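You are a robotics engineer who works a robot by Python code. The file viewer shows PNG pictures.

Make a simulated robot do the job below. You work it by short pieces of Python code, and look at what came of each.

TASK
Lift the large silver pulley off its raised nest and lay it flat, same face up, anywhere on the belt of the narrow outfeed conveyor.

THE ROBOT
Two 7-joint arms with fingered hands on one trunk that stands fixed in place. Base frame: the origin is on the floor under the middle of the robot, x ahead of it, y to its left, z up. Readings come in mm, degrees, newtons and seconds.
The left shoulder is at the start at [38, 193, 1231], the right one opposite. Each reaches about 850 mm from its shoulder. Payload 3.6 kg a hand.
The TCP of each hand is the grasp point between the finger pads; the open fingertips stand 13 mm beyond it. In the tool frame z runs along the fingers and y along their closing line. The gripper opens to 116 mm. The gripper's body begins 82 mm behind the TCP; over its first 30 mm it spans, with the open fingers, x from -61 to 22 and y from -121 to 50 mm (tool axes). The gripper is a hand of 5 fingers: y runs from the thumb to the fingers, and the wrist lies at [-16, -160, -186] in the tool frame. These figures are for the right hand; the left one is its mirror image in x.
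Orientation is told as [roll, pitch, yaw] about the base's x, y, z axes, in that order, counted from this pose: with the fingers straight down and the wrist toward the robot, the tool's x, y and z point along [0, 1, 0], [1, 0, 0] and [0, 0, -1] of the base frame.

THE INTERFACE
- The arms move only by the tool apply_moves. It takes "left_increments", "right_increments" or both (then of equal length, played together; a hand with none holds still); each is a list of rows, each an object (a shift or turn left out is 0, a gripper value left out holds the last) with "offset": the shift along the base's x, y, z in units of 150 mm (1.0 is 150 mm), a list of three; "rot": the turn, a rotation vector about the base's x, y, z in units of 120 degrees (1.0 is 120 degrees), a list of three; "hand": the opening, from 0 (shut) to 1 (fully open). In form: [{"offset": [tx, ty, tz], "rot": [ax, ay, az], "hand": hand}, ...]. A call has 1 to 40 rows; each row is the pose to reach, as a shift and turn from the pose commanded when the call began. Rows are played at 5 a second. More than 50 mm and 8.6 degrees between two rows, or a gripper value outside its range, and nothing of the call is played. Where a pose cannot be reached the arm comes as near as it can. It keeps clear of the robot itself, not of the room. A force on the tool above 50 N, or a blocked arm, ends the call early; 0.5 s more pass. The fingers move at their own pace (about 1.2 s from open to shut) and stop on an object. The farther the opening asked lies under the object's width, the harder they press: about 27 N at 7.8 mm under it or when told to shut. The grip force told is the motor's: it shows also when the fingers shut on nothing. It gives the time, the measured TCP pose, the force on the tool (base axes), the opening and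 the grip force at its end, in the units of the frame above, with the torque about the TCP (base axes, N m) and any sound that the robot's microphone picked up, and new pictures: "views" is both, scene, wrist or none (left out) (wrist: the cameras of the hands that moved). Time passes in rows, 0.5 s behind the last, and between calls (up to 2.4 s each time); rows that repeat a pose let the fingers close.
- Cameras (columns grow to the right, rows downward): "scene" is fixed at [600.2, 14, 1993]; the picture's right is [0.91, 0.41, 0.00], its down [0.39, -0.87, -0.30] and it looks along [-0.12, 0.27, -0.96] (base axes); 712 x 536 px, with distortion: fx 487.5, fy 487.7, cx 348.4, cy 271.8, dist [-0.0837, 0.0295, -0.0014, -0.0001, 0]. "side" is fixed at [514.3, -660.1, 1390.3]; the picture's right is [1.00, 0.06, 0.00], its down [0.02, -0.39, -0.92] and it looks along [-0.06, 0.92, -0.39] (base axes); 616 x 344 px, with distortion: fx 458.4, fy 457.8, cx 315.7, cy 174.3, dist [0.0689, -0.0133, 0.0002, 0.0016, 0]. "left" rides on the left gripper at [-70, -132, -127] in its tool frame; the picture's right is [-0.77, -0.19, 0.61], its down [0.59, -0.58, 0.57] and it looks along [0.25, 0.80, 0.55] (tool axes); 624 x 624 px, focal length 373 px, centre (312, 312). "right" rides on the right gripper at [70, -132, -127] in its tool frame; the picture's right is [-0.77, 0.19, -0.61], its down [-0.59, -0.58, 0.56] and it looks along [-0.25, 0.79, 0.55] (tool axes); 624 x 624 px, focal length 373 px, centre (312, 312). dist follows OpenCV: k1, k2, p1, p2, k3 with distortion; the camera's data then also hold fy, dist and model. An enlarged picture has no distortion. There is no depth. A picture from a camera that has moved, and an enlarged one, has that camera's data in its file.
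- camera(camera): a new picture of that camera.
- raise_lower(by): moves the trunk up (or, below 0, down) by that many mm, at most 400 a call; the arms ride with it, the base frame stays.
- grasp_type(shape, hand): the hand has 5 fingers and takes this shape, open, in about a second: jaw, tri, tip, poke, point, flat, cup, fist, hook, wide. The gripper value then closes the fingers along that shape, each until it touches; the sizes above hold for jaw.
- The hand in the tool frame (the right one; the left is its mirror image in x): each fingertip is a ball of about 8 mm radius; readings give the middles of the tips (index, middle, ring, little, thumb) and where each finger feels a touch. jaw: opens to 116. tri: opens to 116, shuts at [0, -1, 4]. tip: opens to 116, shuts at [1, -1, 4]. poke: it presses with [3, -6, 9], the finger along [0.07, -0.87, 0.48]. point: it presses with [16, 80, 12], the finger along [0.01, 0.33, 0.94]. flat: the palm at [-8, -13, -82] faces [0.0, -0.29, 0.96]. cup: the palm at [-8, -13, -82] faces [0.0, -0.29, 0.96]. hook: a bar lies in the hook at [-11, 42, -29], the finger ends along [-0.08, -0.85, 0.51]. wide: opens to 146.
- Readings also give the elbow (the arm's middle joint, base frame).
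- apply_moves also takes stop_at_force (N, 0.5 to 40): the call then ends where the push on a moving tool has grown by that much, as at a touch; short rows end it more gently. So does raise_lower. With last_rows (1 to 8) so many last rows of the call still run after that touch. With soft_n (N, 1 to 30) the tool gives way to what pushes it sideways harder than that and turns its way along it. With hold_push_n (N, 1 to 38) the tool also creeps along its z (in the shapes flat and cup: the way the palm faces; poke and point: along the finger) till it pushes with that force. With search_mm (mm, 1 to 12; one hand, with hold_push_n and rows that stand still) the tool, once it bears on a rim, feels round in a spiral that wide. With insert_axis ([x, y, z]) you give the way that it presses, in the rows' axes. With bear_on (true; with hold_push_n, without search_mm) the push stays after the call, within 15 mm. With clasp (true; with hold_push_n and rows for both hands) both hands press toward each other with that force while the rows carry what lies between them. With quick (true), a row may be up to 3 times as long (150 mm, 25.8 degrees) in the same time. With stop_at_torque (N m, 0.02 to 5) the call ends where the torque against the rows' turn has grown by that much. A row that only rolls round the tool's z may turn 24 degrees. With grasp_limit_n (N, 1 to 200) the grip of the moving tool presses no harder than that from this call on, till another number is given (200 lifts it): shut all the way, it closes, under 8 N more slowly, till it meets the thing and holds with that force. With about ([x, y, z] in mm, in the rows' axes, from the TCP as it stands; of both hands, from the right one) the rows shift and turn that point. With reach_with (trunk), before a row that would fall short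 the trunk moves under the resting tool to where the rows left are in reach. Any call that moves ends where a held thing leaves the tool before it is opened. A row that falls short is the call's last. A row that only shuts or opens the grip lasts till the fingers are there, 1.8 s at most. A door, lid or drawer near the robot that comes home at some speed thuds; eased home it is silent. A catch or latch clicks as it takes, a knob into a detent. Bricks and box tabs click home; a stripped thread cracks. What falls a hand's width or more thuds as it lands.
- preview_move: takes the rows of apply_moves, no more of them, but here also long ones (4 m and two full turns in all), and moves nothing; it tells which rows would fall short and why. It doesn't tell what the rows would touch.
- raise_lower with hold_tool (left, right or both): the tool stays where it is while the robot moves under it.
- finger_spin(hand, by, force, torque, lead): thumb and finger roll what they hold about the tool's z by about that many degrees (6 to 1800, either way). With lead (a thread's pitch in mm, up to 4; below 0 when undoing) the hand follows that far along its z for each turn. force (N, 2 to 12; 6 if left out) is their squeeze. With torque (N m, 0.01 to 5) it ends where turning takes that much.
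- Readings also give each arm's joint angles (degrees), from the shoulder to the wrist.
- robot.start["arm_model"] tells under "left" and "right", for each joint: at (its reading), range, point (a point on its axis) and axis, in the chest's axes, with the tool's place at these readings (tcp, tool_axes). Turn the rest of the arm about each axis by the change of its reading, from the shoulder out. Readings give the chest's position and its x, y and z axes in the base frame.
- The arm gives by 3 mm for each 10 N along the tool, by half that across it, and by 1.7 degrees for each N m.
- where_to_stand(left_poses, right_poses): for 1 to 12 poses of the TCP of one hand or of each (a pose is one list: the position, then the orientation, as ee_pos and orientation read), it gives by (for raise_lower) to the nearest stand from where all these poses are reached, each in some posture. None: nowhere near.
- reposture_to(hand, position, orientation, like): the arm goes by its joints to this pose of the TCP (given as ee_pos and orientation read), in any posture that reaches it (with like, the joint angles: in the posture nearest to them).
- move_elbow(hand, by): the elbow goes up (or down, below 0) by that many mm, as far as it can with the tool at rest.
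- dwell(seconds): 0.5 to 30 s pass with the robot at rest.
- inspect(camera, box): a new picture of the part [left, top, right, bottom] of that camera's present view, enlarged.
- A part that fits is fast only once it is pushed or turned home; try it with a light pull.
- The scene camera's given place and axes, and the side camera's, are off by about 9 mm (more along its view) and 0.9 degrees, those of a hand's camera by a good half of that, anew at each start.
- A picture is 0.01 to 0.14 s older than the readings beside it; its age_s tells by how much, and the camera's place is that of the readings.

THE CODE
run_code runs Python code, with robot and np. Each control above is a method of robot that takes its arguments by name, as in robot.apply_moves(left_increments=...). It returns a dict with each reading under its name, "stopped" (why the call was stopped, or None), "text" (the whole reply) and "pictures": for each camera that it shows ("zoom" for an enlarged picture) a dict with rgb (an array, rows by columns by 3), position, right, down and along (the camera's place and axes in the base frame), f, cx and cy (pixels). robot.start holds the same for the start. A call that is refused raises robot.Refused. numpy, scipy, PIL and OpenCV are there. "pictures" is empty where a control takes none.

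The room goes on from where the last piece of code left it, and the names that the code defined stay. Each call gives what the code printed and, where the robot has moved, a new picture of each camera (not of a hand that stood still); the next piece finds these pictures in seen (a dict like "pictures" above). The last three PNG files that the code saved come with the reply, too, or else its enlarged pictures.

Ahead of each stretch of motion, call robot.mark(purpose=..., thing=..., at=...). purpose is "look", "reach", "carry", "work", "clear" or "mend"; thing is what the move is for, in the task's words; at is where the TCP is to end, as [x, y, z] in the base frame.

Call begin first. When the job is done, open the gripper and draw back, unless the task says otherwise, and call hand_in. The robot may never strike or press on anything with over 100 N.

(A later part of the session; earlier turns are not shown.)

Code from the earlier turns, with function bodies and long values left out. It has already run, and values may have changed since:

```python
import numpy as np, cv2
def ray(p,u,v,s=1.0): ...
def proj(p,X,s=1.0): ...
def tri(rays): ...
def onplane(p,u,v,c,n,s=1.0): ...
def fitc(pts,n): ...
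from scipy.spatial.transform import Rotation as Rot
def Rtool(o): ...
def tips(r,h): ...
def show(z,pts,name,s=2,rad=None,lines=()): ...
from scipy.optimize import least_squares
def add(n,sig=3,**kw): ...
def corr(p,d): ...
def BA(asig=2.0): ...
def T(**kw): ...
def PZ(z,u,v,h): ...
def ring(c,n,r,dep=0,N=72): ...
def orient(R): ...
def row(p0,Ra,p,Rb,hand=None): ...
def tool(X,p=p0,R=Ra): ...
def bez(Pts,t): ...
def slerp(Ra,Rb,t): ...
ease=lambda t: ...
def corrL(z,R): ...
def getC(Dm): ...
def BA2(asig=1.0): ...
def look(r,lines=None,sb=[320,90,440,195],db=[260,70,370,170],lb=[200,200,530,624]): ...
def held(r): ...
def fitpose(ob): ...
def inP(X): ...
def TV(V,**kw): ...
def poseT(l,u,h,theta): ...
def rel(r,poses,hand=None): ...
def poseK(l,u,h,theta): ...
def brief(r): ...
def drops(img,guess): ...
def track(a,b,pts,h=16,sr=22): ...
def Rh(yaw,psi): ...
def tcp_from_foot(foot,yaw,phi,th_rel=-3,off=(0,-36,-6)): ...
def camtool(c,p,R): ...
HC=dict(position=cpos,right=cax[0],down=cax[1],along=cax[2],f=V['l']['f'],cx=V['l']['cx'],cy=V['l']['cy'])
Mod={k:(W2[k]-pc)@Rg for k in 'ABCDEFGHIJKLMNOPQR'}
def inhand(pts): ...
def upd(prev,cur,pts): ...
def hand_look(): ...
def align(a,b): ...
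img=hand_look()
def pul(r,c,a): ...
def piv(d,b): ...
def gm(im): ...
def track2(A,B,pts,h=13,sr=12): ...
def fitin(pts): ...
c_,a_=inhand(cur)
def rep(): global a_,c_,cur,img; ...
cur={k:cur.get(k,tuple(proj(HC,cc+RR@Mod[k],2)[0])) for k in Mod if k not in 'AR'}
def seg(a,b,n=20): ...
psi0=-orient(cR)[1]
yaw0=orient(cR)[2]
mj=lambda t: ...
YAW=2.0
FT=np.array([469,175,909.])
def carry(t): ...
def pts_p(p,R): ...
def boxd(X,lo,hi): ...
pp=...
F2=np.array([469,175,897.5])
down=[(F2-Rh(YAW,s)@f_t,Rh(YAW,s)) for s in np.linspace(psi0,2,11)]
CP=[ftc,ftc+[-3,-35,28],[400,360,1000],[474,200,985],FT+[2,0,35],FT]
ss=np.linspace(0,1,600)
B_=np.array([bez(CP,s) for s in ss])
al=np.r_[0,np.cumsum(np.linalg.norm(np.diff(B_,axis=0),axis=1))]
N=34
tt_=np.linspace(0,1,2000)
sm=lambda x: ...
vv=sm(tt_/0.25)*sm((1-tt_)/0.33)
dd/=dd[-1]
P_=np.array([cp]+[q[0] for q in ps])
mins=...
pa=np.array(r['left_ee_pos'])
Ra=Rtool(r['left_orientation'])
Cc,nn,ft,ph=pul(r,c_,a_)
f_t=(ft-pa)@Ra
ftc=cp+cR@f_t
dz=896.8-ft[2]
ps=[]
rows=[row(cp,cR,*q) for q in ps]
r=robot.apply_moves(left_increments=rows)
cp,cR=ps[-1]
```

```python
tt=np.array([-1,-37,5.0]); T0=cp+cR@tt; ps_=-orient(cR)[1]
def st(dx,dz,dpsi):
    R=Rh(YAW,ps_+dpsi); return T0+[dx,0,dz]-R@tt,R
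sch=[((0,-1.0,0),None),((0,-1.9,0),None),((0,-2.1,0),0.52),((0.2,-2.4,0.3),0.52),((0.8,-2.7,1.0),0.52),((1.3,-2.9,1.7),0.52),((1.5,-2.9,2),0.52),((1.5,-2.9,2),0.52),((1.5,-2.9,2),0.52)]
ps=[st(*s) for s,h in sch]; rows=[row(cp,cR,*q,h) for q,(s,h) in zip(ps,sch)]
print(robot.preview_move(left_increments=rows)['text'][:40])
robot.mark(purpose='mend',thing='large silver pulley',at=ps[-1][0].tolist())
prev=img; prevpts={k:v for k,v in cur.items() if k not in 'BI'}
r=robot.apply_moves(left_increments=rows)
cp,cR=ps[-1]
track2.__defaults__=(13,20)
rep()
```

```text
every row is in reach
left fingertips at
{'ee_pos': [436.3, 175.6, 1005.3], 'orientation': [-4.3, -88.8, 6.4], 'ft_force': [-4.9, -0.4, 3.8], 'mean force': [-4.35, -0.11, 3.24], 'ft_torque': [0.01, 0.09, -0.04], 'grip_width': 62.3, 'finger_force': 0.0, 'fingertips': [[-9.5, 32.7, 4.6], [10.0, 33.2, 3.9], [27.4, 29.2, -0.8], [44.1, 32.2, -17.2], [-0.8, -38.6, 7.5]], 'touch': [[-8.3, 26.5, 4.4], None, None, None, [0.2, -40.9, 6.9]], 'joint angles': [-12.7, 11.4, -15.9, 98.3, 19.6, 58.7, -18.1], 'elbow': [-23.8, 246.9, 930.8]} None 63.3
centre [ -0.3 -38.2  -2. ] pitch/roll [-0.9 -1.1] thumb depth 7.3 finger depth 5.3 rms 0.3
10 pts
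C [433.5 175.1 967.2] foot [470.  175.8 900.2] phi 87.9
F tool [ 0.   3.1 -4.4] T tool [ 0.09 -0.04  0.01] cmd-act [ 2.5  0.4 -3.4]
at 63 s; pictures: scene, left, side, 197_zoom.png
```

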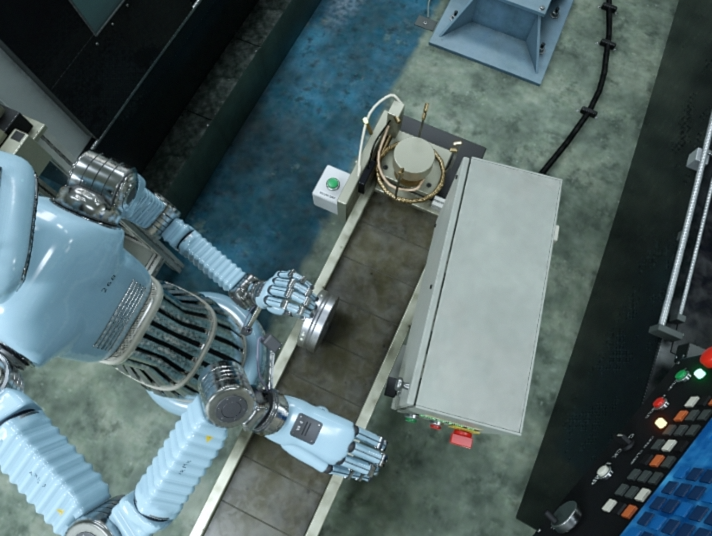

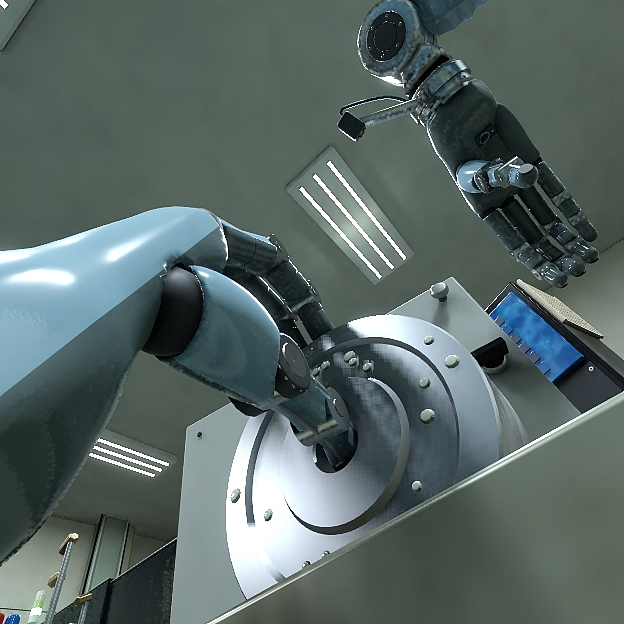

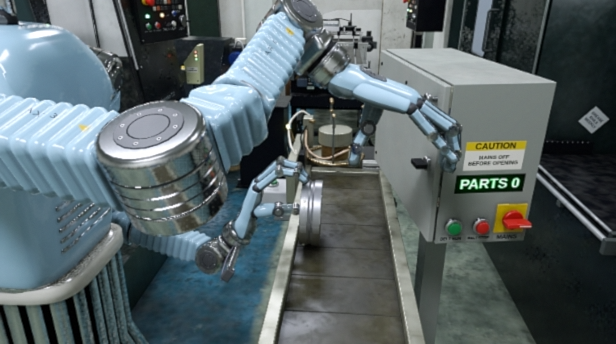

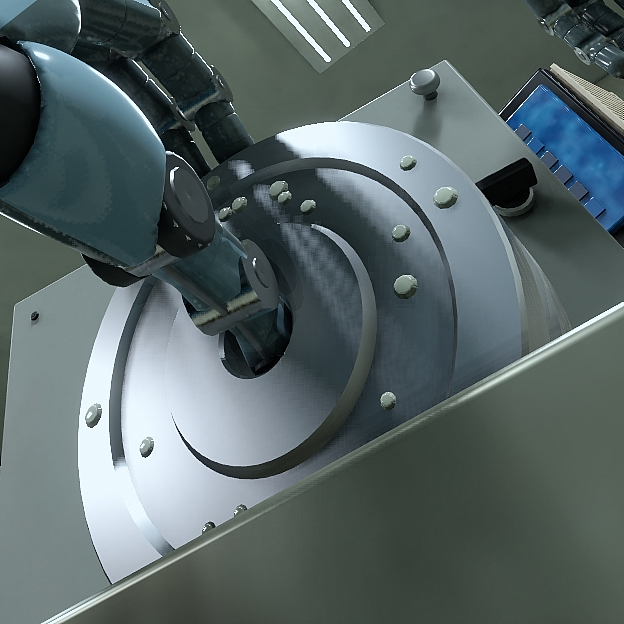

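```python
T0=cp+cR@tt; ps_=-orient(cR)[1]
sch=[((0,0.6,-0.6),None),((0,1.2,-1.3),None),((0,1.5,-1.5),None),((0,1.5,-1.5),0.0),((0,1.5,-1.5),0.0),((0,1.5,-1.5),0.0),((0,1.5,-1.5),0.0)]
ps=[st(*s) for s,h in sch]; rows=[row(cp,cR,*q,h) for q,(s,h) in zip(ps,sch)]
robot.mark(purpose='mend',thing='large silver pulley',at=ps[-1][0].tolist())
prev=img; prevpts={k:v for k,v in cur.items() if k not in 'BIH'}
r=robot.apply_moves(left_increments=rows,grasp_limit_n=200)
cp,cR=ps[-1]
rep()
```

```text
{'ee_pos': [438.3, 176.7, 1007.0], 'orientation': [1.7, -87.4, 0.3], 'ft_force': [-2.4, 0.3, 2.2], 'mean force': [-2.56, -0.01, 2.9], 'ft_torque': [0.02, -0.04, -0.02], 'grip_width': 53.6, 'finger_force': 26.6, 'fingertips': [[-8.9, 30.7, 4.2], [9.5, 30.7, 4.4], [28.1, 27.4, 0.1], [44.5, 27.1, -16.4], [-0.1, -38.1, 4.0]], 'touch': [[-9.4, 26.5, 3.7], [9.3, 26.5, 4.1], [25.2, 21.7, -0.6], None, [-3.0, -28.9, -2.1]], 'joint angles': [-13.3, 11.5, -15.7, 99.7, 19.9, 56.5, -18.4], 'elbow': [-30.0, 244.2, 931.5]} None 65.1
centre [ -0.2 -37.9  -1.9] pitch/roll [ 0.4 -0.5] thumb depth 7.2 finger depth 7.0 rms 4.0
11 pts
C [434.7 176.5 969.3] foot [471.1 177.4 902.2] phi 87.8
F tool [ 0.1  2.8 -2.7] T tool [-0.04 -0.02  0.02] cmd-act [ 1.5 -0.6 -3.5]
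at 65 s; pictures: scene, left, side, 200_zoom.png
```

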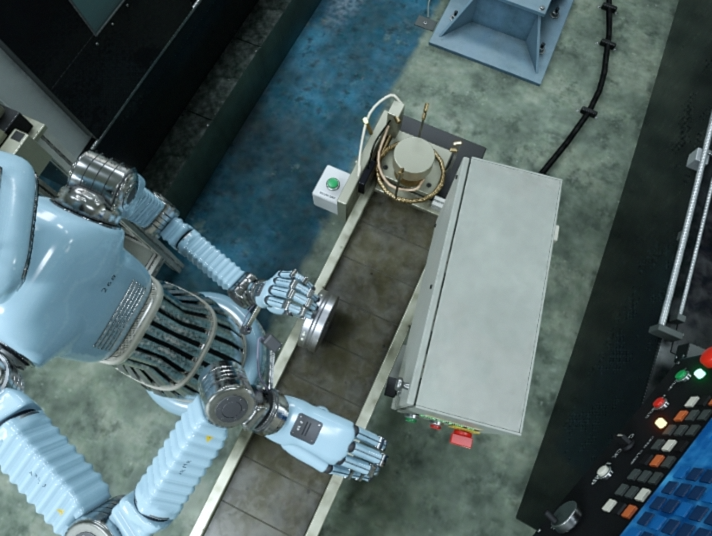

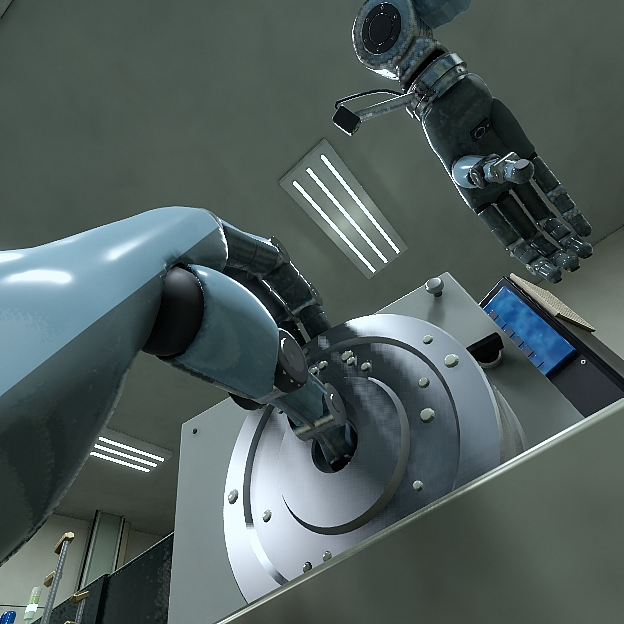

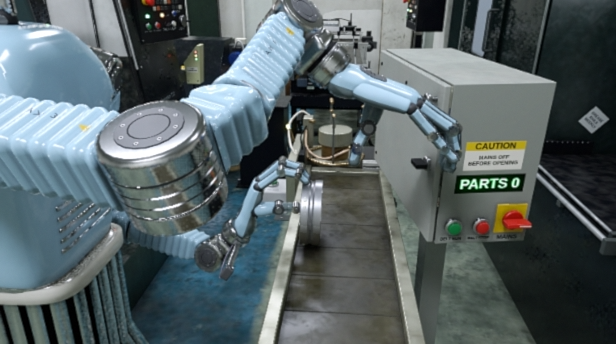

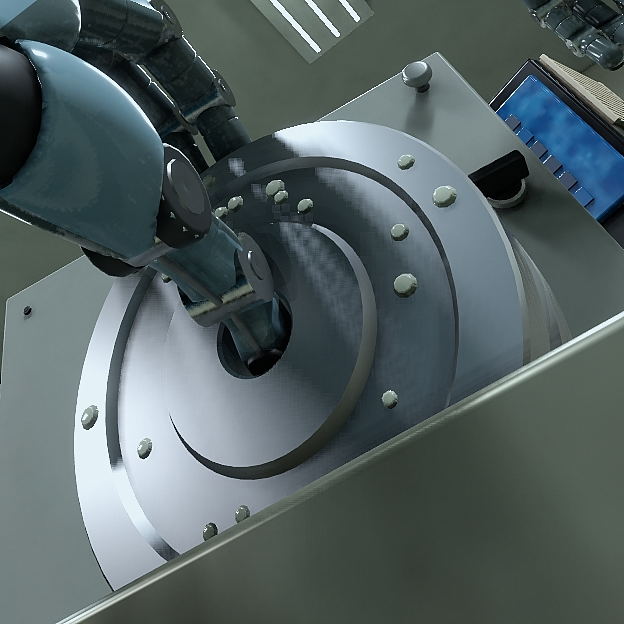

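```python
def rep():
    global img,cur,c_,a_
    brief(r)
    img=hand_look(); t=track2(prev,img,prevpts)
    good={k:(prevpts[k][0]+v[0],prevpts[k][1]+v[1]) for k,v in t.items() if v[2]>0.55}
    for it in range(5):
        cc,RR=fitin(good); e={k:np.linalg.norm(proj(HC,cc+RR@Mod[k],2)[0]-v) for k,v in good.items()}
        k=max(e,key=e.get)
        if e[k]<3.5: break
        del good[k]
    c_,a_=inhand(good); print(len(good),'pts')
    cc,RR=fitin(good); cur={k:good.get(k,tuple(proj(HC,cc+RR@Mod[k],2)[0])) for k in Mod if k not in 'AR'}
    C,n,foot,phi=pul(r,c_,a_); print('C',C.round(1),'foot',foot.round(1),'phi',round(phi,1))
    R=Rtool(r['left_orientation']); F=np.array(r.get('left_mean force',r['left_ft_force'])); T=np.array(r['left_ft_torque'])
    print('F tool',(F@R).round(1),'T tool',(T@R).round(2),'cmd-act',(cp-np.array(r['left_ee_pos'])).round(1))
rep()
pa=np.array(r['left_ee_pos']); Ra=Rtool(r['left_orientation'])
Cc,nn,ft,ph=pul(r,c_,a_); f_t=(ft-pa)@Ra; print('foot in tool',f_t.round(1))
def lay(psi_to,shift,n,hold=2,ramp=3):
    f0=cp+cR@f_t; s0=-orient(cR)[1]; out=[]
    for i in range(n):
        q=0.5-0.5*np.cos(np.pi*(i+1)/n); R=Rh(YAW,s0+(psi_to-s0)*q)
        out.append((f0+np.array(shift)*min(1,(i+1)/ramp)-R@f_t,R))
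    return out+[out[-1]]*hold
ps=lay(68,(-0.7,0,4.5),8)
robot.mark(purpose='carry',thing='large silver pulley',at=(ft-Rh(YAW,0)@f_t).tolist())
prev=img; prevpts={k:v for k,v in cur.items() if k not in 'BI'}
r=robot.apply_moves(left_increments=[row(cp,cR,*q) for q in ps])
cp,cR=ps[-1]
rep()
```

```text
{'ee_pos': [438.3, 176.7, 1007.0], 'orientation': [1.7, -87.4, 0.3], 'ft_force': [-2.4, 0.3, 2.2], 'mean force': [-2.56, -0.01, 2.9], 'ft_torque': [0.02, -0.04, -0.02], 'grip_width': 53.6, 'finger_force': 26.6, 'fingertips': [[-8.9, 30.7, 4.2], [9.5, 30.7, 4.4], [28.1, 27.4, 0.1], [44.5, 27.1, -16.4], [-0.1, -38.1, 4.0]], 'touch': [[-9.4, 26.5, 3.7], [9.3, 26.5, 4.1], [25.2, 21.7, -0.6], None, [-3.0, -28.9, -2.1]], 'joint angles': [-13.3, 11.5, -15.7, 99.7, 19.9, 56.5, -18.4], 'elbow': [-30.0, 244.2, 931.5]} None 65.1
centre [ -0.3 -38.2  -2.4] pitch/roll [ 0.2 -0.3] thumb depth 7.7 finger depth 7.1 rms 0.3
10 pts
C [434.2 176.4 969. ] foot [470.4 177.4 901.8] phi 87.6
F tool [ 0.1  2.8 -2.7] T tool [-0.04 -0.02  0.02] cmd-act [ 1.5 -0.6 -3.5]
foot in tool [  -0.5 -103.7   36.8]
{'ee_pos': [475.5, 175.9, 1012.4], 'orientation': [-0.2, -67.9, 2.2], 'ft_force': [0.8, 0.3, -6.6], 'mean force': [1.32, 0.7, -6.04], 'ft_torque': [0.04, -0.06, -0.02], 'grip_width': 52.9, 'finger_force': 27.3, 'fingertips': [[-9.9, 30.2, 4.9], [9.7, 30.1, 5.6], [27.2, 24.9, -1.4], [44.5, 27.1, -16.4], [-1.0, -38.8, 5.0]], 'touch': [[-9.4, 24.8, 5.3], [8.9, 25.7, 4.7], [25.0, 19.6, -0.9], None, [-2.5, -29.7, -2.4]], 'joint angles': [-16.5, 7.3, -11.2, 117.4, 31.3, 21.9, -30.3], 'elbow': [-47.6, 224.7, 931.4]} None 67.2
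centre [ -0.5 -39.4  -1.8] pitch/roll [0.1 1.1] thumb depth 7.1 finger depth 6.5 rms 0.9
9 pts
C [459.1 174.8 976.6] foot [470.7 175.4 901.2] phi 68.0
F tool [ 0.7 -5.1  3.5] T tool [-0.06 -0.    0.04] cmd-act [-0.2  1.4  0.1]
at 67 s; pictures: scene, left, side, 202_zoom.png, 204_zoom.png
```

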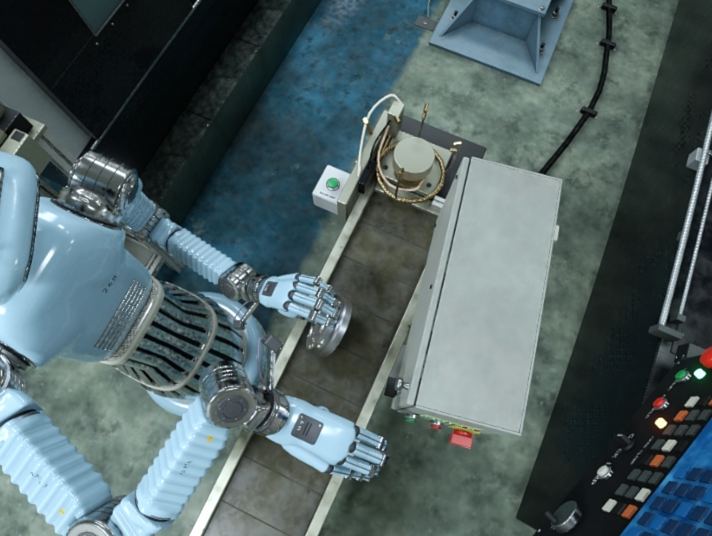

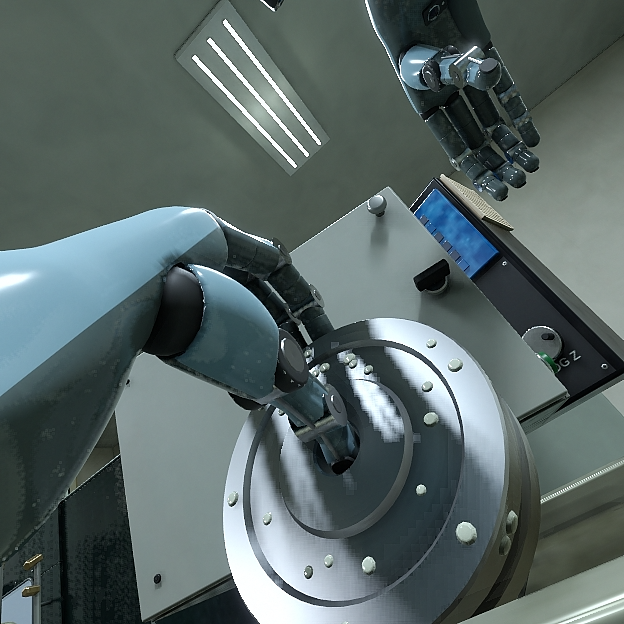

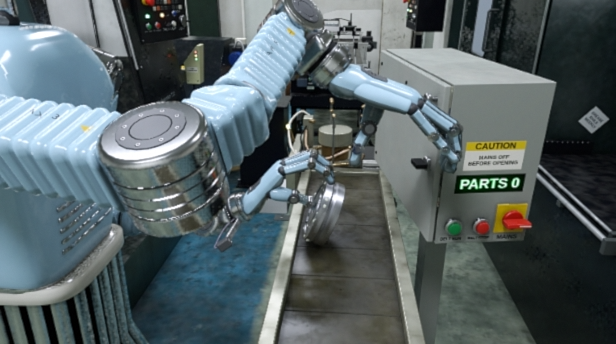

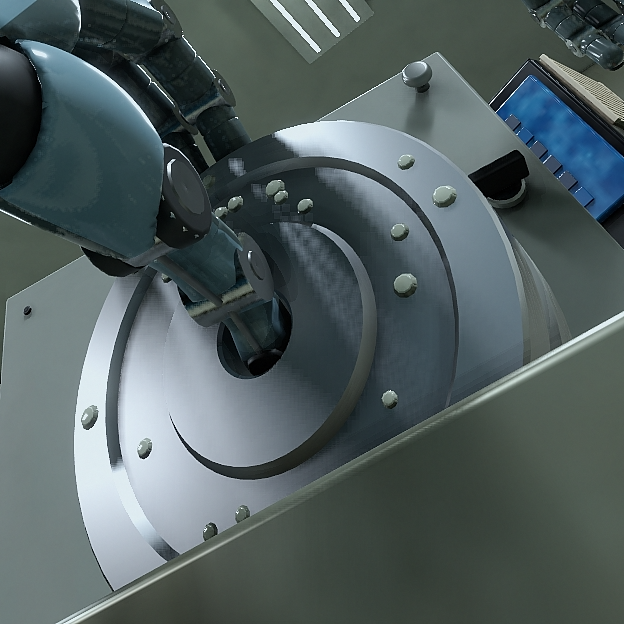

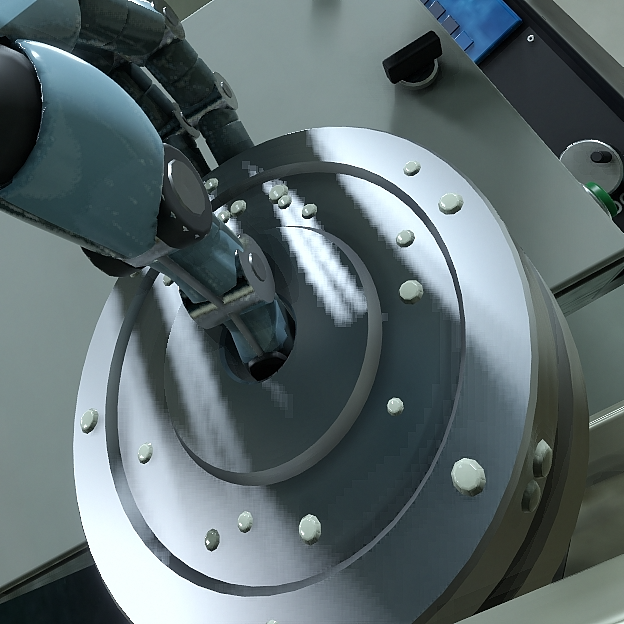

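```python
pa=np.array(r['left_ee_pos']); Ra=Rtool(r['left_orientation'])
Cc,nn,ft,ph=pul(r,c_,a_); f_t=(ft-pa)@Ra; f_t[0]=-0.5; print('foot in tool',f_t.round(1))
ps=lay(40,(0.7,-0.4,0),10)
prev=img; prevpts=cur
r=robot.apply_moves(left_increments=[row(cp,cR,*q) for q in ps])
cp,cR=ps[-1]
rep()
```

```text
foot in tool [  -0.5 -104.9   37.4]
{'ee_pos': [527.7, 178.6, 999.5], 'orientation': [0.1, -39.8, 2.0], 'ft_force': [3.2, 0.1, -3.7], 'mean force': [3.35, 0.47, -3.0], 'ft_torque': [0.07, 0.05, -0.06], 'grip_width': 53.3, 'finger_force': 27.5, 'fingertips': [[-9.9, 30.2, 4.9], [10.0, 29.3, 3.5], [28.5, 23.4, -1.3], [44.5, 27.1, -16.4], [-2.5, -39.0, 6.1]], 'touch': [[-8.9, 24.5, 4.9], [9.1, 24.3, 4.2], [25.5, 18.6, -0.7], None, [-3.7, -30.4, -1.0]], 'joint angles': [5.0, 39.4, -27.6, 129.5, 142.8, 51.2, -112.8], 'elbow': [77.2, 379.6, 982.1]} None 70.7
centre [ -1.3 -39.7  -1.1] pitch/roll [0.  2.6] thumb depth 6.4 finger depth 5.6 rms 0.7
12 pts
C [496.6 176.2 974.9] foot [471.4 173.4 902.9] phi 39.9
F tool [0.3 0.7 4.5] T tool [0.05 0.02 0.09] cmd-act [-0.1  0.1 -2.2]
at 71 s; pictures: scene, left, side, 207_zoom.png
```

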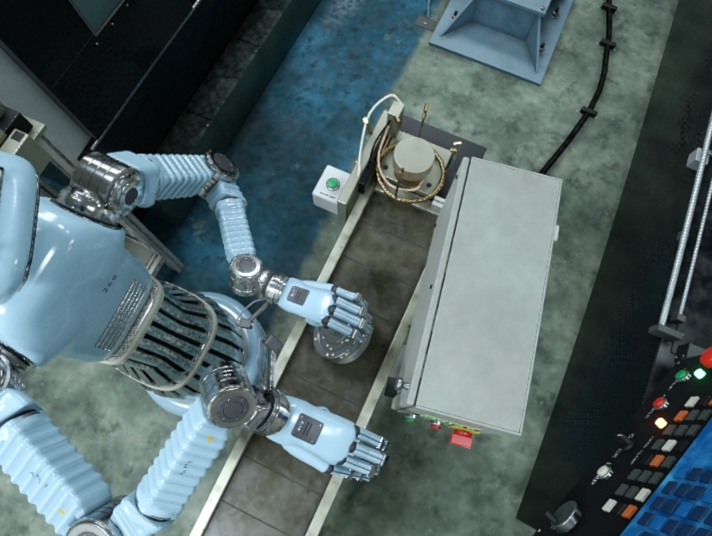

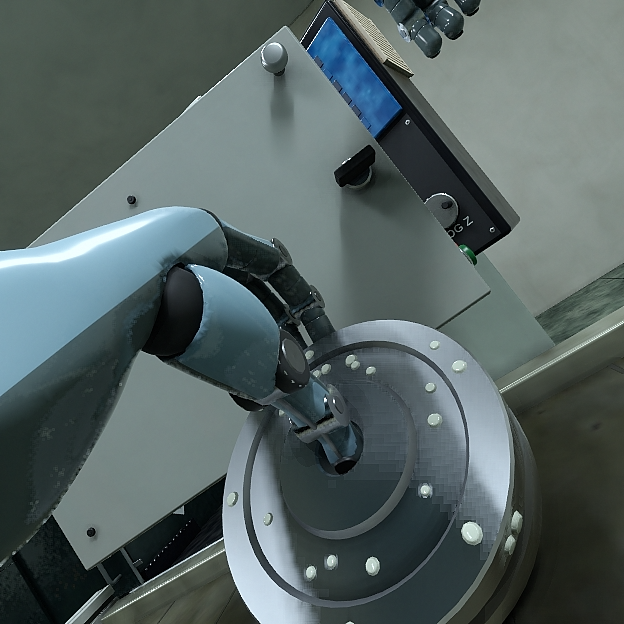

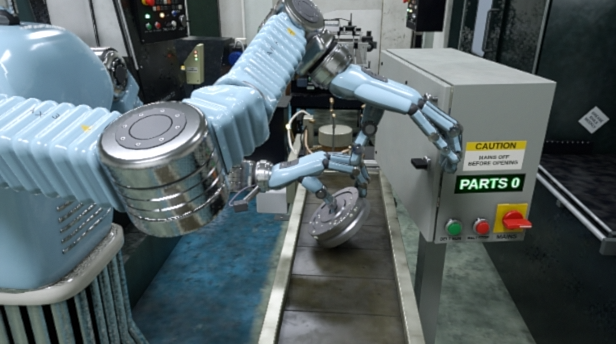

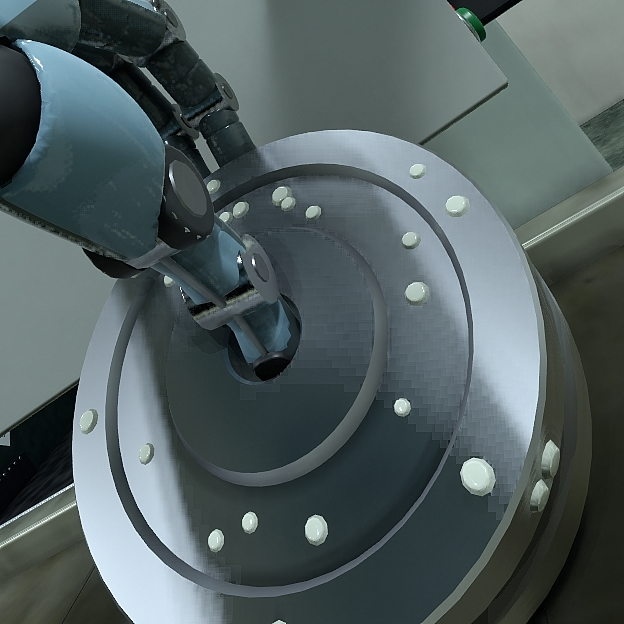

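```python
pa=np.array(r['left_ee_pos']); Ra=Rtool(r['left_orientation'])
f_t=np.array([-0.5,-104.8,38.2])
ps=lay(16,(0.5,0,1.3),9,ramp=7)
rows=[row(cp,cR,*q) for q in ps]; print(robot.preview_move(left_increments=rows)['text'][:40])
prev=img; prevpts=cur
r=robot.apply_moves(left_increments=rows)
cp,cR=ps[-1]
rep()
```

```text
left hand would fall short: row 6, 7, 8,
{'ee_pos': [548.7, 176.7, 983.3], 'orientation': [-0.1, -26.9, 1.8], 'ft_force': [0.8, 0.7, -6.7], 'ft_torque': [0.02, 0.05, -0.02], 'grip_width': 52.9, 'finger_force': 27.4, 'fingertips': [[-9.9, 30.2, 4.9], [10.5, 30.1, 3.1], [27.8, 25.7, -0.4], [44.5, 27.1, -16.4], [-2.5, -39.0, 6.1]], 'touch': [[-8.9, 25.0, 5.8], [9.9, 23.6, 2.5], [24.7, 18.9, -1.4], None, [-1.6, -29.8, -1.4]], 'joint angles': [28.0, 58.8, -46.5, 128.9, 164.0, 67.8, -99.0], 'elbow': [173.2, 437.5, 1082.3]} None 72.4
centre [ -1.4 -39.6  -0.8] pitch/roll [-0.2  3.3] thumb depth 6.1 finger depth 5.1 rms 0.8
14 pts
C [513.1 174.1 966.1] foot [472.7 167.9 901.6] phi 26.9
F tool [ 0.7 -2.3  6.3] T tool [0.05 0.01 0.03] cmd-act [ 13.9   3.2 -15.7]
at 72 s; pictures: scene, left, side, 211_zoom.png
```

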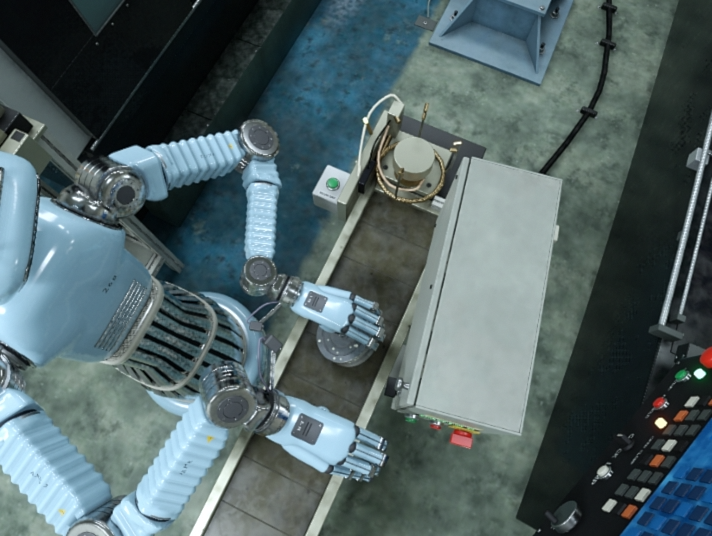

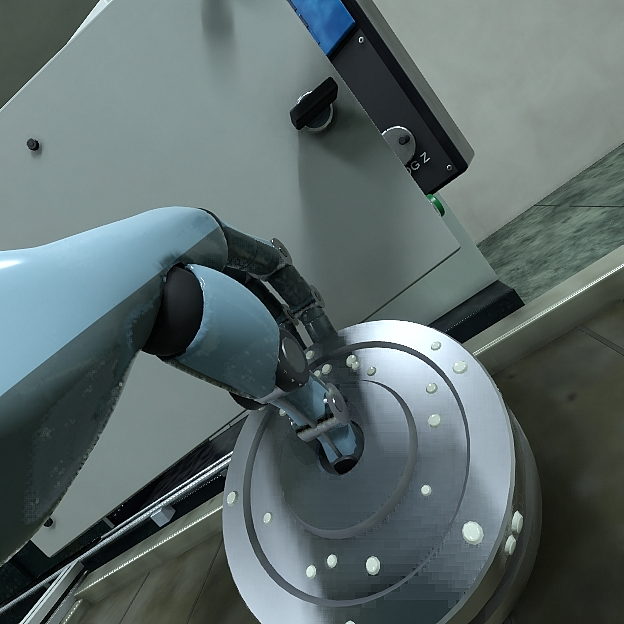

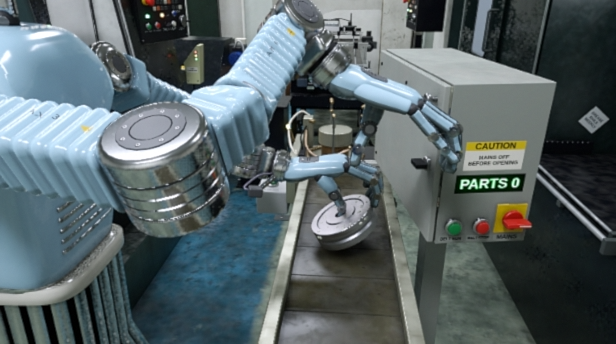

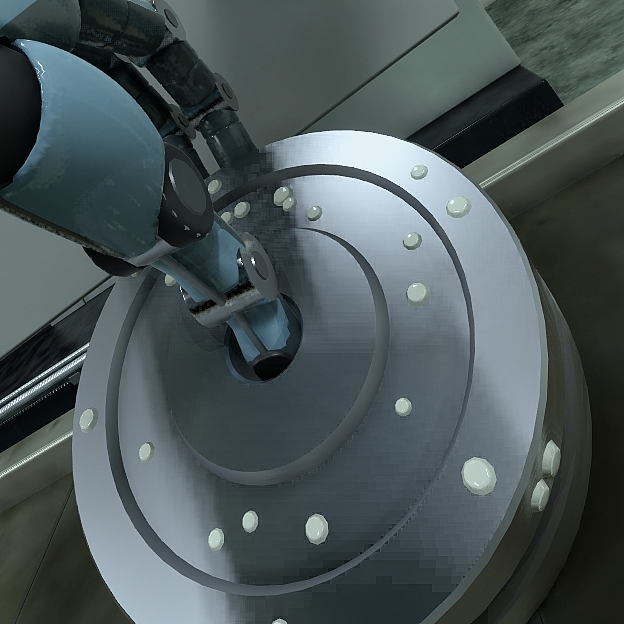

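```python
print(r['text'])
print(robot.preview_move(left_increments=[{'offset':[0,0,0],'rot':[0,0,0]}])['text'])
print(r['left_fingertips'], (np.array(r['left_ee_pos'])+np.array(r['left_fingertips'])@Rtool(r['left_orientation']).T).round(1))
```

```text
clock: 72.4
left_ee_pos: [548.7, 176.7, 983.3]
left_orientation: [-0.1, -26.9, 1.8]
left_ft_force: [0.8, 0.7, -6.7]
left_ft_torque: [0.02, 0.05, -0.02]
left_grip_width: 52.9
left_finger_force: 27.4
left_shape: jaw
left_fingertips: [[-9.9, 30.2, 4.9], [10.5, 30.1, 3.1], [27.8, 25.7, -0.4], [44.5, 27.1, -16.4], [-2.5, -39.0, 6.1]]
left_touch: [[-8.9, 25.0, 5.8], [9.9, 23.6, 2.5], [24.7, 18.9, -1.4], -, [-1.6, -29.8, -1.4]]
left_joint angles: [28.0, 58.8, -46.5, 128.9, 164.0, 67.8, -99.0]
left_elbow: [173.2, 437.5, 1082.3]
left hand out of reach, approached as far as the arm can: row 6 (row 6: joint 5 at its end (1 is at the shoulder); short by 9.0 mm and 5.0 degrees)
right_ee_pos: [599.5, -8.9, 1152.1]
right_orientation: [-0.2, 0.1, 0.0]
right_ft_force: [-0.6, 0.1, -0.5]
right_ft_torque: [-0.04, -0.01, -0.04]
right_grip_width: 115.8
right_finger_force: 0.2
right_shape: jaw
right_fingertips: [[9.0, 65.9, 5.1], [-10.4, 65.9, 4.7], [-28.2, 65.4, 0.4], [-44.6, 65.9, -18.8], [0.5, -66.7, 4.0]]
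right_joint angles: [83.0, 39.2, -50.0, 102.4, 44.1, -95.7, 67.7]
right_elbow: [359.4, -285.2, 1237.8]
left joints allow a turn about the tool's z of: [220.0, -100.0]
trunk travel left (down, up): [-425.0, 337.0]
chest position: [19.6, -0.7, 1231.1]
chest axes: [[0.9979, -0.0002, -0.0652], [0.0002, 1.0, -0.0003], [0.0652, 0.0003, 0.9979]]
every row is in reach
left fingertips at the last pose, as now bent (base frame): [[578.0, 171.0, 994.0], [576.0, 191.0, 995.0], [570.0, 208.0, 997.0], [564.0, 224.0, 1012.0], [517.0, 176.0, 961.0]]
[[-9.9, 30.2, 4.9], [10.5, 30.1, 3.1], [27.8, 25.7, -0.4], [44.5, 27.1, -16.4], [-2.5, -39.0, 6.1]] [[ 578.1  167.7  992.6]
 [ 576.6  188.1  994.1]
 [ 570.6  205.2  995.2]
 [ 564.1  221.7 1010.1]
 [ 516.8  173.2  960.2]]
at 72 s; pictures: scene, side
```

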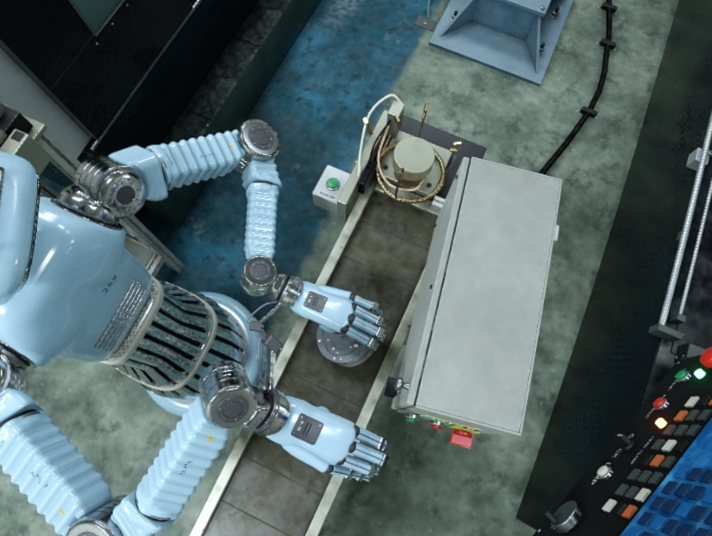

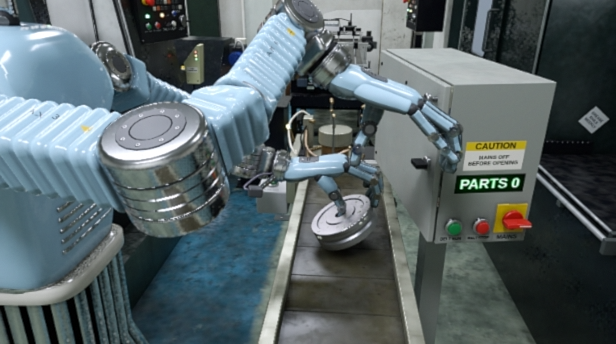

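```python
AM=robot.start['arm_model']['left']
def fk(q,chest_p=None,chest_R=None):
    if chest_p is None: chest_p=np.array(r['chest position']); chest_R=np.array(r['chest axes']).T
    Rm=np.eye(3); tm=np.zeros(3); pts=[]
    for i in range(7):
        pt=np.array(AM['point'][i]); pts.append(chest_p+chest_R@(Rm@pt+tm))
        Q=Rot.from_rotvec(np.array(AM['axis'][i])/np.linalg.norm(AM['axis'][i])*np.radians(q[i]-AM['at'][i])).as_matrix()
        tm=tm+Rm@(pt-Q@pt); Rm=Rm@Q
    return chest_p+chest_R@(Rm@np.array(AM['tcp'])+tm),chest_R@Rm@np.array(AM['tool_axes']).T,np.array(pts)
q0=np.array(r['left_joint angles']); p_,R_,J_=fk(q0); print(p_.round(1),orient(R_).round(1)); print(J_.round(0))
pa=np.array(r['left_ee_pos']); Ra=Rtool(r['left_orientation']); dp=pa-p_
def ik(p,R,qi,q2,cpos=None):
    def res(q):
        a,b,J=fk(q) if cpos is None else fk(q,cpos,np.array(r['chest axes']).T)
        return np.r_[a+dp-p,Rot.from_matrix(b@R.T).as_rotvec()*200,(q[0]-q2)*2]
    s=least_squares(res,qi); return s.x,np.abs(s.fun).max()
f0=pa+Ra@f_t
for psi in(27,20,10,0):
    R=Rh(2,psi); p=f0-R@f_t; print('psi',psi)
    qi=q0.copy()
    for q1 in(-10,0,10,20,28,40,55,70,90):
        q,e=ik(p,R,qi,q1); print('  ',q.round(0),round(e,1),fk(q)[2][3].round(0))
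```

```text
[547.4 176.6 982.9] [ -0.2 -26.9   2. ]
[[  39.  123. 1230.]
 [  49.  191. 1232.]
 [  79.  268. 1189.]
 [ 173.  435. 1080.]
 [ 235.  362. 1068.]
 [ 320.  186. 1077.]
 [ 373.  187. 1062.]]
psi 27
   [   2.   -2.    0.  128.  176.   48. -178.] 23.1 [ 57. 182. 917.]
   [   4.   -0.    0.  128.  176.   52. -177.] 7.8 [ 70. 190. 918.]
   [  10.   32.  -19.  128.  167.   59. -136.] 0.0 [106. 345. 964.]
   [  20.   51.  -36.  129.  164.   65. -111.] 0.0 [ 148.  415. 1037.]
   [ 28.  59. -47. 129. 164.  68. -99.] 0.0 [ 173.  435. 1080.]
   [ 40.  65. -62. 129. 164.  72. -87.] 0.0 [ 203.  445. 1130.]
   [ 55.  69. -80. 130. 164.  75. -75.] 0.0 [ 232.  441. 1179.]
   [ 70.  69. -98. 130. 164.  78. -64.] 0.0 [ 259.  428. 1222.]
   [  90.   64. -123.  129.  167.   82.  -48.] 0.0 [ 296.  390. 1279.]
psi 20
   [   6.    1.    0.  126.  176.   56. -175.] 31.2 [ 79. 197. 919.]
   [   8.    3.    0.  126.  177.   60. -174.] 16.1 [ 93. 203. 921.]
   [  11.    4.    0.  125.  177.   64. -173.] 1.1 [107. 208. 924.]
   [  20.   44.  -28.  126.  176.   67. -124.] 0.0 [ 154.  392. 1015.]
   [  28.   55.  -40.  126.  176.   68. -109.] 0.0 [ 179.  424. 1068.]
   [ 40.  64. -56. 127. 176.  69. -94.] 0.0 [ 207.  440. 1126.]
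   [ 55.  69. -75. 127. 175.  70. -81.] 0.0 [ 234.  440. 1180.]
   [ 70.  70. -93. 127. 175.  71. -70.] 0.0 [ 258.  429. 1226.]
   [  90.   66. -118.  127.  175.   73.  -54.] 0.0 [ 289.  397. 1284.]
psi 10
   [  11.    5.    0.  123.  179.   67. -172.] 42.4 [111. 217. 925.]
   [  14.    6.    0.  122.  179.   70. -171.] 27.3 [125. 221. 929.]
   [  16.    7.    0.  121.  179.   73. -171.] 12.3 [139. 224. 933.]
   [  20.   26.  -12.  120.  184.   75. -150.] 0.0 [162. 313. 966.]
   [  28.   47.  -30.  120.  189.   72. -125.] 0.0 [ 190.  395. 1041.]
   [  40.   60.  -48.  121.  192.   69. -107.] 0.0 [ 217.  428. 1114.]
   [ 55.  67. -68. 122. 192.  66. -92.] 0.0 [ 241.  435. 1177.]
   [ 70.  69. -87. 122. 191.  64. -80.] 0.0 [ 261.  427. 1227.]
   [  90.   67. -112.  122.  190.   61.  -63.] 0.0 [ 286.  399. 1288.]
psi 0
   [  16.    9.    0.  118.  182.   76. -170.] 53.0 [142. 232. 935.]
   [  19.    9.    0.  116.  182.   78. -169.] 37.9 [155. 234. 940.]
   [  21.   10.    0.  115.  183.   81. -169.] 22.7 [168. 236. 945.]
   [  24.   10.    0.  113.  183.   84. -169.] 7.5 [181. 236. 951.]
   [  28.   32.  -17.  113.  195.   81. -145.] 0.0 [ 201.  337. 1000.]
   [  40.   54.  -41.  113.  204.   73. -120.] 0.0 [ 229.  408. 1094.]
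   [  55.   63.  -62.  114.  207.   65. -104.] 0.0 [ 252.  424. 1168.]
   [ 70.  67. -82. 114. 208.  60. -92.] 0.0 [ 269.  419. 1223.]
   [  90.   66. -108.  114.  206.   53.  -75.] 0.0 [ 291.  394. 1288.]
at 72 s; pictures: none, as the robot has not moved
```

```python
ch=np.array(r['chest position'])
for dzt in(0,60,120,180):
  for yaw in(-30,-15,2,15,30,45,60):
    out=[]
    for psi in(20,10,0):
        R=Rh(yaw,psi); p=f0-R@f_t; best=[]
        qi=q0.copy()
        for q1 in(10,20,30,45,60,80,100):
            q,e=ik(p,R,qi,q1,ch+[0,0,dzt])
            if e<0.5: best.append((round(q[4]),q1,round(q[5]),round(q[3]),round(q[1])))
        out.append(min(best) if best else None)
    print(dzt,yaw,out)
```

```text
0 -30 [(139, 100, 41, 120, 69), (159, 100, 29, 116, 68), (191, 100, 21, 110, 64)]
0 -15 [(158, 100, 56, 124, 66), (175, 100, 43, 119, 66), (197, 100, 34, 112, 64)]
0 2 [(175, 60, 71, 127, 69), (184, 20, 75, 120, 26), (198, 30, 80, 113, 38)]
0 15 [(165, 20, 80, 125, 35), (170, 20, 82, 120, 18), (188, 30, 88, 113, 35)]
0 30 [(150, 20, 90, 122, 23), (150, 20, 85, 118, 3), (178, 30, 99, 113, 30)]
0 45 [(132, 20, 95, 117, 9), (159, 30, 109, 115, 28), (166, 30, 108, 111, 24)]
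0 60 [(108, 20, 86, 110, -13), (145, 30, 116, 111, 18), (151, 30, 115, 109, 15)]
60 -30 [(133, 100, 56, 112, 54), (143, 100, 39, 109, 55), (159, 100, 25, 104, 53)]
60 -15 [(153, 80, 55, 118, 66), (163, 100, 49, 113, 54), (178, 100, 35, 106, 53)]
60 2 [(166, 30, 63, 119, 56), (181, 100, 61, 115, 51), (184, 20, 74, 107, 16)]
60 15 [(156, 10, 65, 118, 22), (171, 20, 75, 114, 33), (173, 20, 79, 107, 14)]
60 30 [(139, 10, 72, 115, 9), (159, 20, 86, 112, 25), (157, 20, 83, 107, 4)]
60 45 [(118, 10, 68, 110, -13), (146, 20, 94, 109, 15), (175, 30, 102, 106, 33)]
60 60 [(123, 20, 101, 104, 7), (127, 20, 95, 104, 0), (168, 30, 112, 103, 28)]
120 -30 [(129, 80, 48, 104, 58), (140, 100, 55, 101, 34), (143, 100, 36, 96, 36)]
120 -15 [(148, 60, 50, 109, 63), (159, 100, 58, 104, 34), (164, 100, 40, 98, 36)]
120 2 [(157, 20, 55, 110, 47), (175, 20, 56, 106, 40), (185, 100, 46, 100, 35)]
120 15 [(150, 10, 60, 109, 27), (161, 10, 59, 105, 11), (176, 20, 70, 100, 26)]
120 30 [(138, 10, 71, 106, 17), (143, 10, 62, 104, -4), (166, 20, 79, 99, 22)]
120 45 [(123, 10, 75, 101, 3), (150, 20, 91, 101, 22), (156, 20, 88, 98, 16)]
120 60 [(130, 20, 101, 95, 13), (139, 20, 98, 96, 12), (144, 20, 94, 95, 7)]
180 -30 [(120, 45, 28, 94, 58), (135, 80, 42, 91, 45), (147, 80, 26, 86, 44)]
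180 -15 [(140, 45, 44, 98, 56), (155, 80, 51, 94, 44), (167, 80, 36, 89, 44)]
180 2 [(148, 20, 49, 99, 43), (166, 30, 51, 96, 46), (182, 20, 51, 90, 29)]
180 15 [(142, 10, 53, 98, 27), (157, 10, 52, 95, 16), (173, 20, 60, 90, 27)]
180 30 [(134, 10, 65, 95, 18), (143, 10, 60, 94, 8), (165, 20, 71, 90, 24)]
180 45 [(122, 10, 72, 90, 6), (150, 20, 85, 91, 22), (158, 20, 81, 88, 19)]
180 60 [(132, 20, 96, 84, 13), (141, 20, 93, 86, 14), (149, 20, 89, 86, 12)]
at 72 s; pictures: none, as the robot has not moved
```

```python
import re
# commanded pose, from the preview's fingertips
tp=np.array([[578.0,171.0,994.0],[576.0,191.0,995.0],[570.0,208.0,997.0],[564.0,224.0,1012.0],[517.0,176.0,961.0]])
tl=np.array(r['left_fingertips']); Rq,_=Rot.align_vectors(tp-tp.mean(0),tl-tl.mean(0)); print(orient(Rq.as_matrix()),tp.mean(0)-Rq.apply(tl.mean(0)))
print([ (q[0].round(1),orient(q[1]).round(1)) for q in ps[3:6]])
cp,cR=ps[4]
Cc,nn,ft,ph=pul(r,c_,a_); fc_t=(ft-pa)@Ra; print(fc_t)
def path(yaw_to,n=24,y_end=0.6,p_start=0.2,psi_to=0):
    s0=-orient(cR)[1]; f0=cp+cR@f_t; out=[]
    for i in range(n):
        t=(i+1)/n
        R=Rh(YAW+(yaw_to-YAW)*sm(t/y_end),s0+(psi_to-s0)*sm((t-p_start)/(1-p_start)))
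        out.append((f0-R@f_t,R))
    return out
for yw in(35,40,45,50,55,60,-30,-45,-55):
    pv=robot.preview_move(left_increments=[row(cp,cR,*q) for q in path(yw)])['text']
    print(yw,pv.split('left fingertips')[0][:420])
```

```text
[  0.87172653 -27.21573742   1.79837033] [548.61349062 179.5340024  984.35153042]
[(array([543.7, 179.3, 987. ]), array([  0. , -30.1,   2. ])), (array([549.8, 179.5, 981.8]), array([ -0. , -25.9,   2. ])), (array([555.2, 179.7, 976.5]), array([ -0., -22.,   2.]))]
[  -6.3671575  -104.94715979   38.33653324]
35 every row is in reach

40 every row is in reach

45 every row is in reach

50 every row is in reach

55 every row is in reach

60 every row is in reach

-30 every row is in reach

-45 every row is in reach

-55 every row is in reach
at 72 s; pictures: scene, side
```

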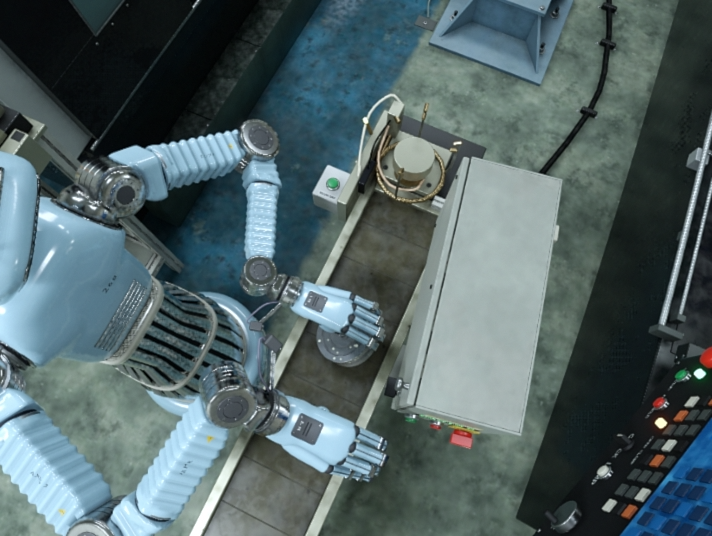

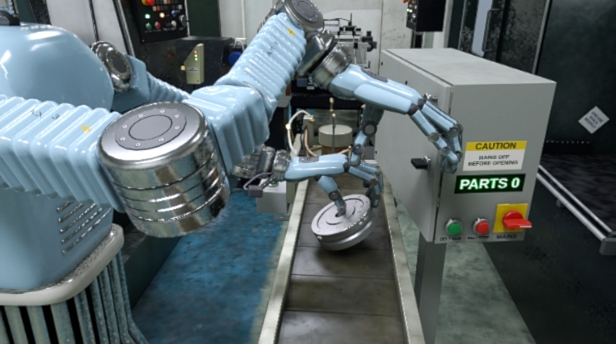

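```python
cp=np.array([548.7,179.5,984.0]); cR=Rh(2,27.1)
for yw in(2,10,15,20,25,30,-10,-15,-20,-25):
    pv=robot.preview_move(left_increments=[row(cp,cR,*q) for q in path(yw)])['text']
    print(yw,pv.split('left fingertips')[0][:330].strip())
def ik2(p,R,qi,j,val,cpos=None):
    def res(q):
        a,b,J=fk(q) if cpos is None else fk(q,cpos,np.array(r['chest axes']).T)
        return np.r_[a+dp-p,Rot.from_matrix(b@R.T).as_rotvec()*200,(q[j]-val)*2]
    s=least_squares(res,qi); return s.x,np.abs(s.fun).max()
for yw in(20,30,40,50):
  for psi in(20,10,0):
    R=Rh(yw,psi); p=f0-R@f_t
    q,e=ik2(p,R,np.array([22,25,-15,118,164,90,-140.]),4,162); print(yw,psi,q.round(0),round(e,1),fk(q)[2][3].round(0))
for yw in(-20,-30,-45):
  for psi in(20,10,0):
    R=Rh(yw,psi); p=f0-R@f_t
    q,e=ik2(p,R,np.array([90,65,-110,118,164,50,-60.]),4,162); print(yw,psi,q.round(0),round(e,1),fk(q)[2][3].round(0))
```

```text
2 left hand would fall short: row 9, 10, 11, 12, 13, 14, 15, 16, 17, 18, 19, 20, 21, 22, 23, 24 (row 9: joint 5 at its end (1 is at the shoulder); short by 4.0 mm and 3.0 degrees; another posture of the arm reaches the last pose; with reach_with the robot looks for a place from which the rows are in reach)
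10 left hand would fall short: row 9, 10, 11, 12, 13, 14, 15, 16, 17, 18, 19, 20, 21, 22, 23, 24 (row 9: joint 5 at its end (1 is at the shoulder); short by 3.0 mm and 2.0 degrees; another posture of the arm reaches the last pose; with reach_with the robot looks for a place from which the rows are in reach)
15 every row is in reach
20 every row is in reach
25 every row is in reach
30 every row is in reach
-10 left hand would fall short: row 12, 13, 14, 15, 16, 17, 18, 19, 20, 21, 22, 23, 24 (row 12: joint 3, 5 at its end (1 is at the shoulder); short by 4.0 mm and 2.0 degrees; another posture of the arm reaches the last pose; with reach_with the robot looks for a place from which the rows are in reach)
-15 left hand would fall short: row 17, 18, 19, 20, 21, 22, 23, 24 (row 17: joint 3, 5 at its end (1 is at the shoulder); short by 4.0 mm and 3.0 degrees; another posture of the arm reaches the last pose; with reach_with the robot looks for a place from which the rows are in reach)
-20 left hand would fall short: row 23 (row 23: joint 3, 5 at its end (1 is at the shoulder); short by 2.0 mm and 3.0 degrees; another posture of the arm reaches the last pose; with reach_with the robot looks for a place from which the rows are in reach)
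-25 every row is in reach
20 20 [  23.   36.  -30.  125.  162.   86. -118.] 0.0 [171. 354. 994.]
20 10 [  19.   10.   -7.  119.  162.   83. -151.] 0.0 [158. 233. 941.]
20 0 [  26.   -1.    6.  113.  162.   87. -165.] 0.0 [184. 175. 949.]
30 20 [  31.   41.  -41.  123.  162.  100. -105.] 0.0 [ 207.  365. 1025.]
30 10 [  24.   24.  -20.  118.  162.   95. -128.] 0.0 [184. 296. 969.]
30 0 [  26.   10.   -5.  112.  162.   95. -145.] 0.0 [192. 230. 956.]
40 20 [ 37.  40. -46. 120. 162. 111. -98.] 0.0 [ 231.  356. 1037.]
40 10 [  29.   29.  -27.  117.  162.  105. -115.] 0.0 [207. 316. 992.]
40 0 [  28.   17.  -12.  112.  162.  103. -130.] 0.0 [203. 263. 969.]
50 20 [ 40.  38. -48. 116. 162. 121. -93.] 0.0 [ 249.  341. 1042.]
50 10 [  33.   31.  -32.  114.  162.  115. -106.] 0.0 [ 225.  318. 1006.]
50 0 [  30.   22.  -17.  110.  162.  111. -119.] 0.0 [214. 281. 981.]
-20 20 [  74.   76. -100.  124.  162.   43.  -66.] 0.0 [ 238.  445. 1252.]
-20 10 [ 111.   59. -143.  118.  162.   41.  -36.] 0.0 [ 304.  350. 1358.]
-20 0 [ 119.   45. -155.  111.  162.   31.  -18.] 0.0 [ 327.  275. 1390.]
-30 20 [ 62.  78. -84. 121. 162.  27. -76.] 0.0 [ 215.  459. 1227.]
-30 10 [  97.   69. -123.  116.  162.   28.  -55.] 0.0 [ 276.  403. 1314.]
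-30 0 [ 112.   55. -142.  109.  162.   21.  -38.] 0.0 [ 313.  332. 1363.]
-45 20 [ 54.  78. -74. 114. 162.   6. -83.] 0.0 [ 204.  464. 1210.]
-45 10 [  84.   74. -106.  112.  162.    9.  -71.] 0.0 [ 257.  428. 1278.]
-45 0 [ 102.   63. -127.  107.  162.    7.  -57.] 0.0 [ 299.  372. 1328.]
at 72 s; pictures: scene, side
```

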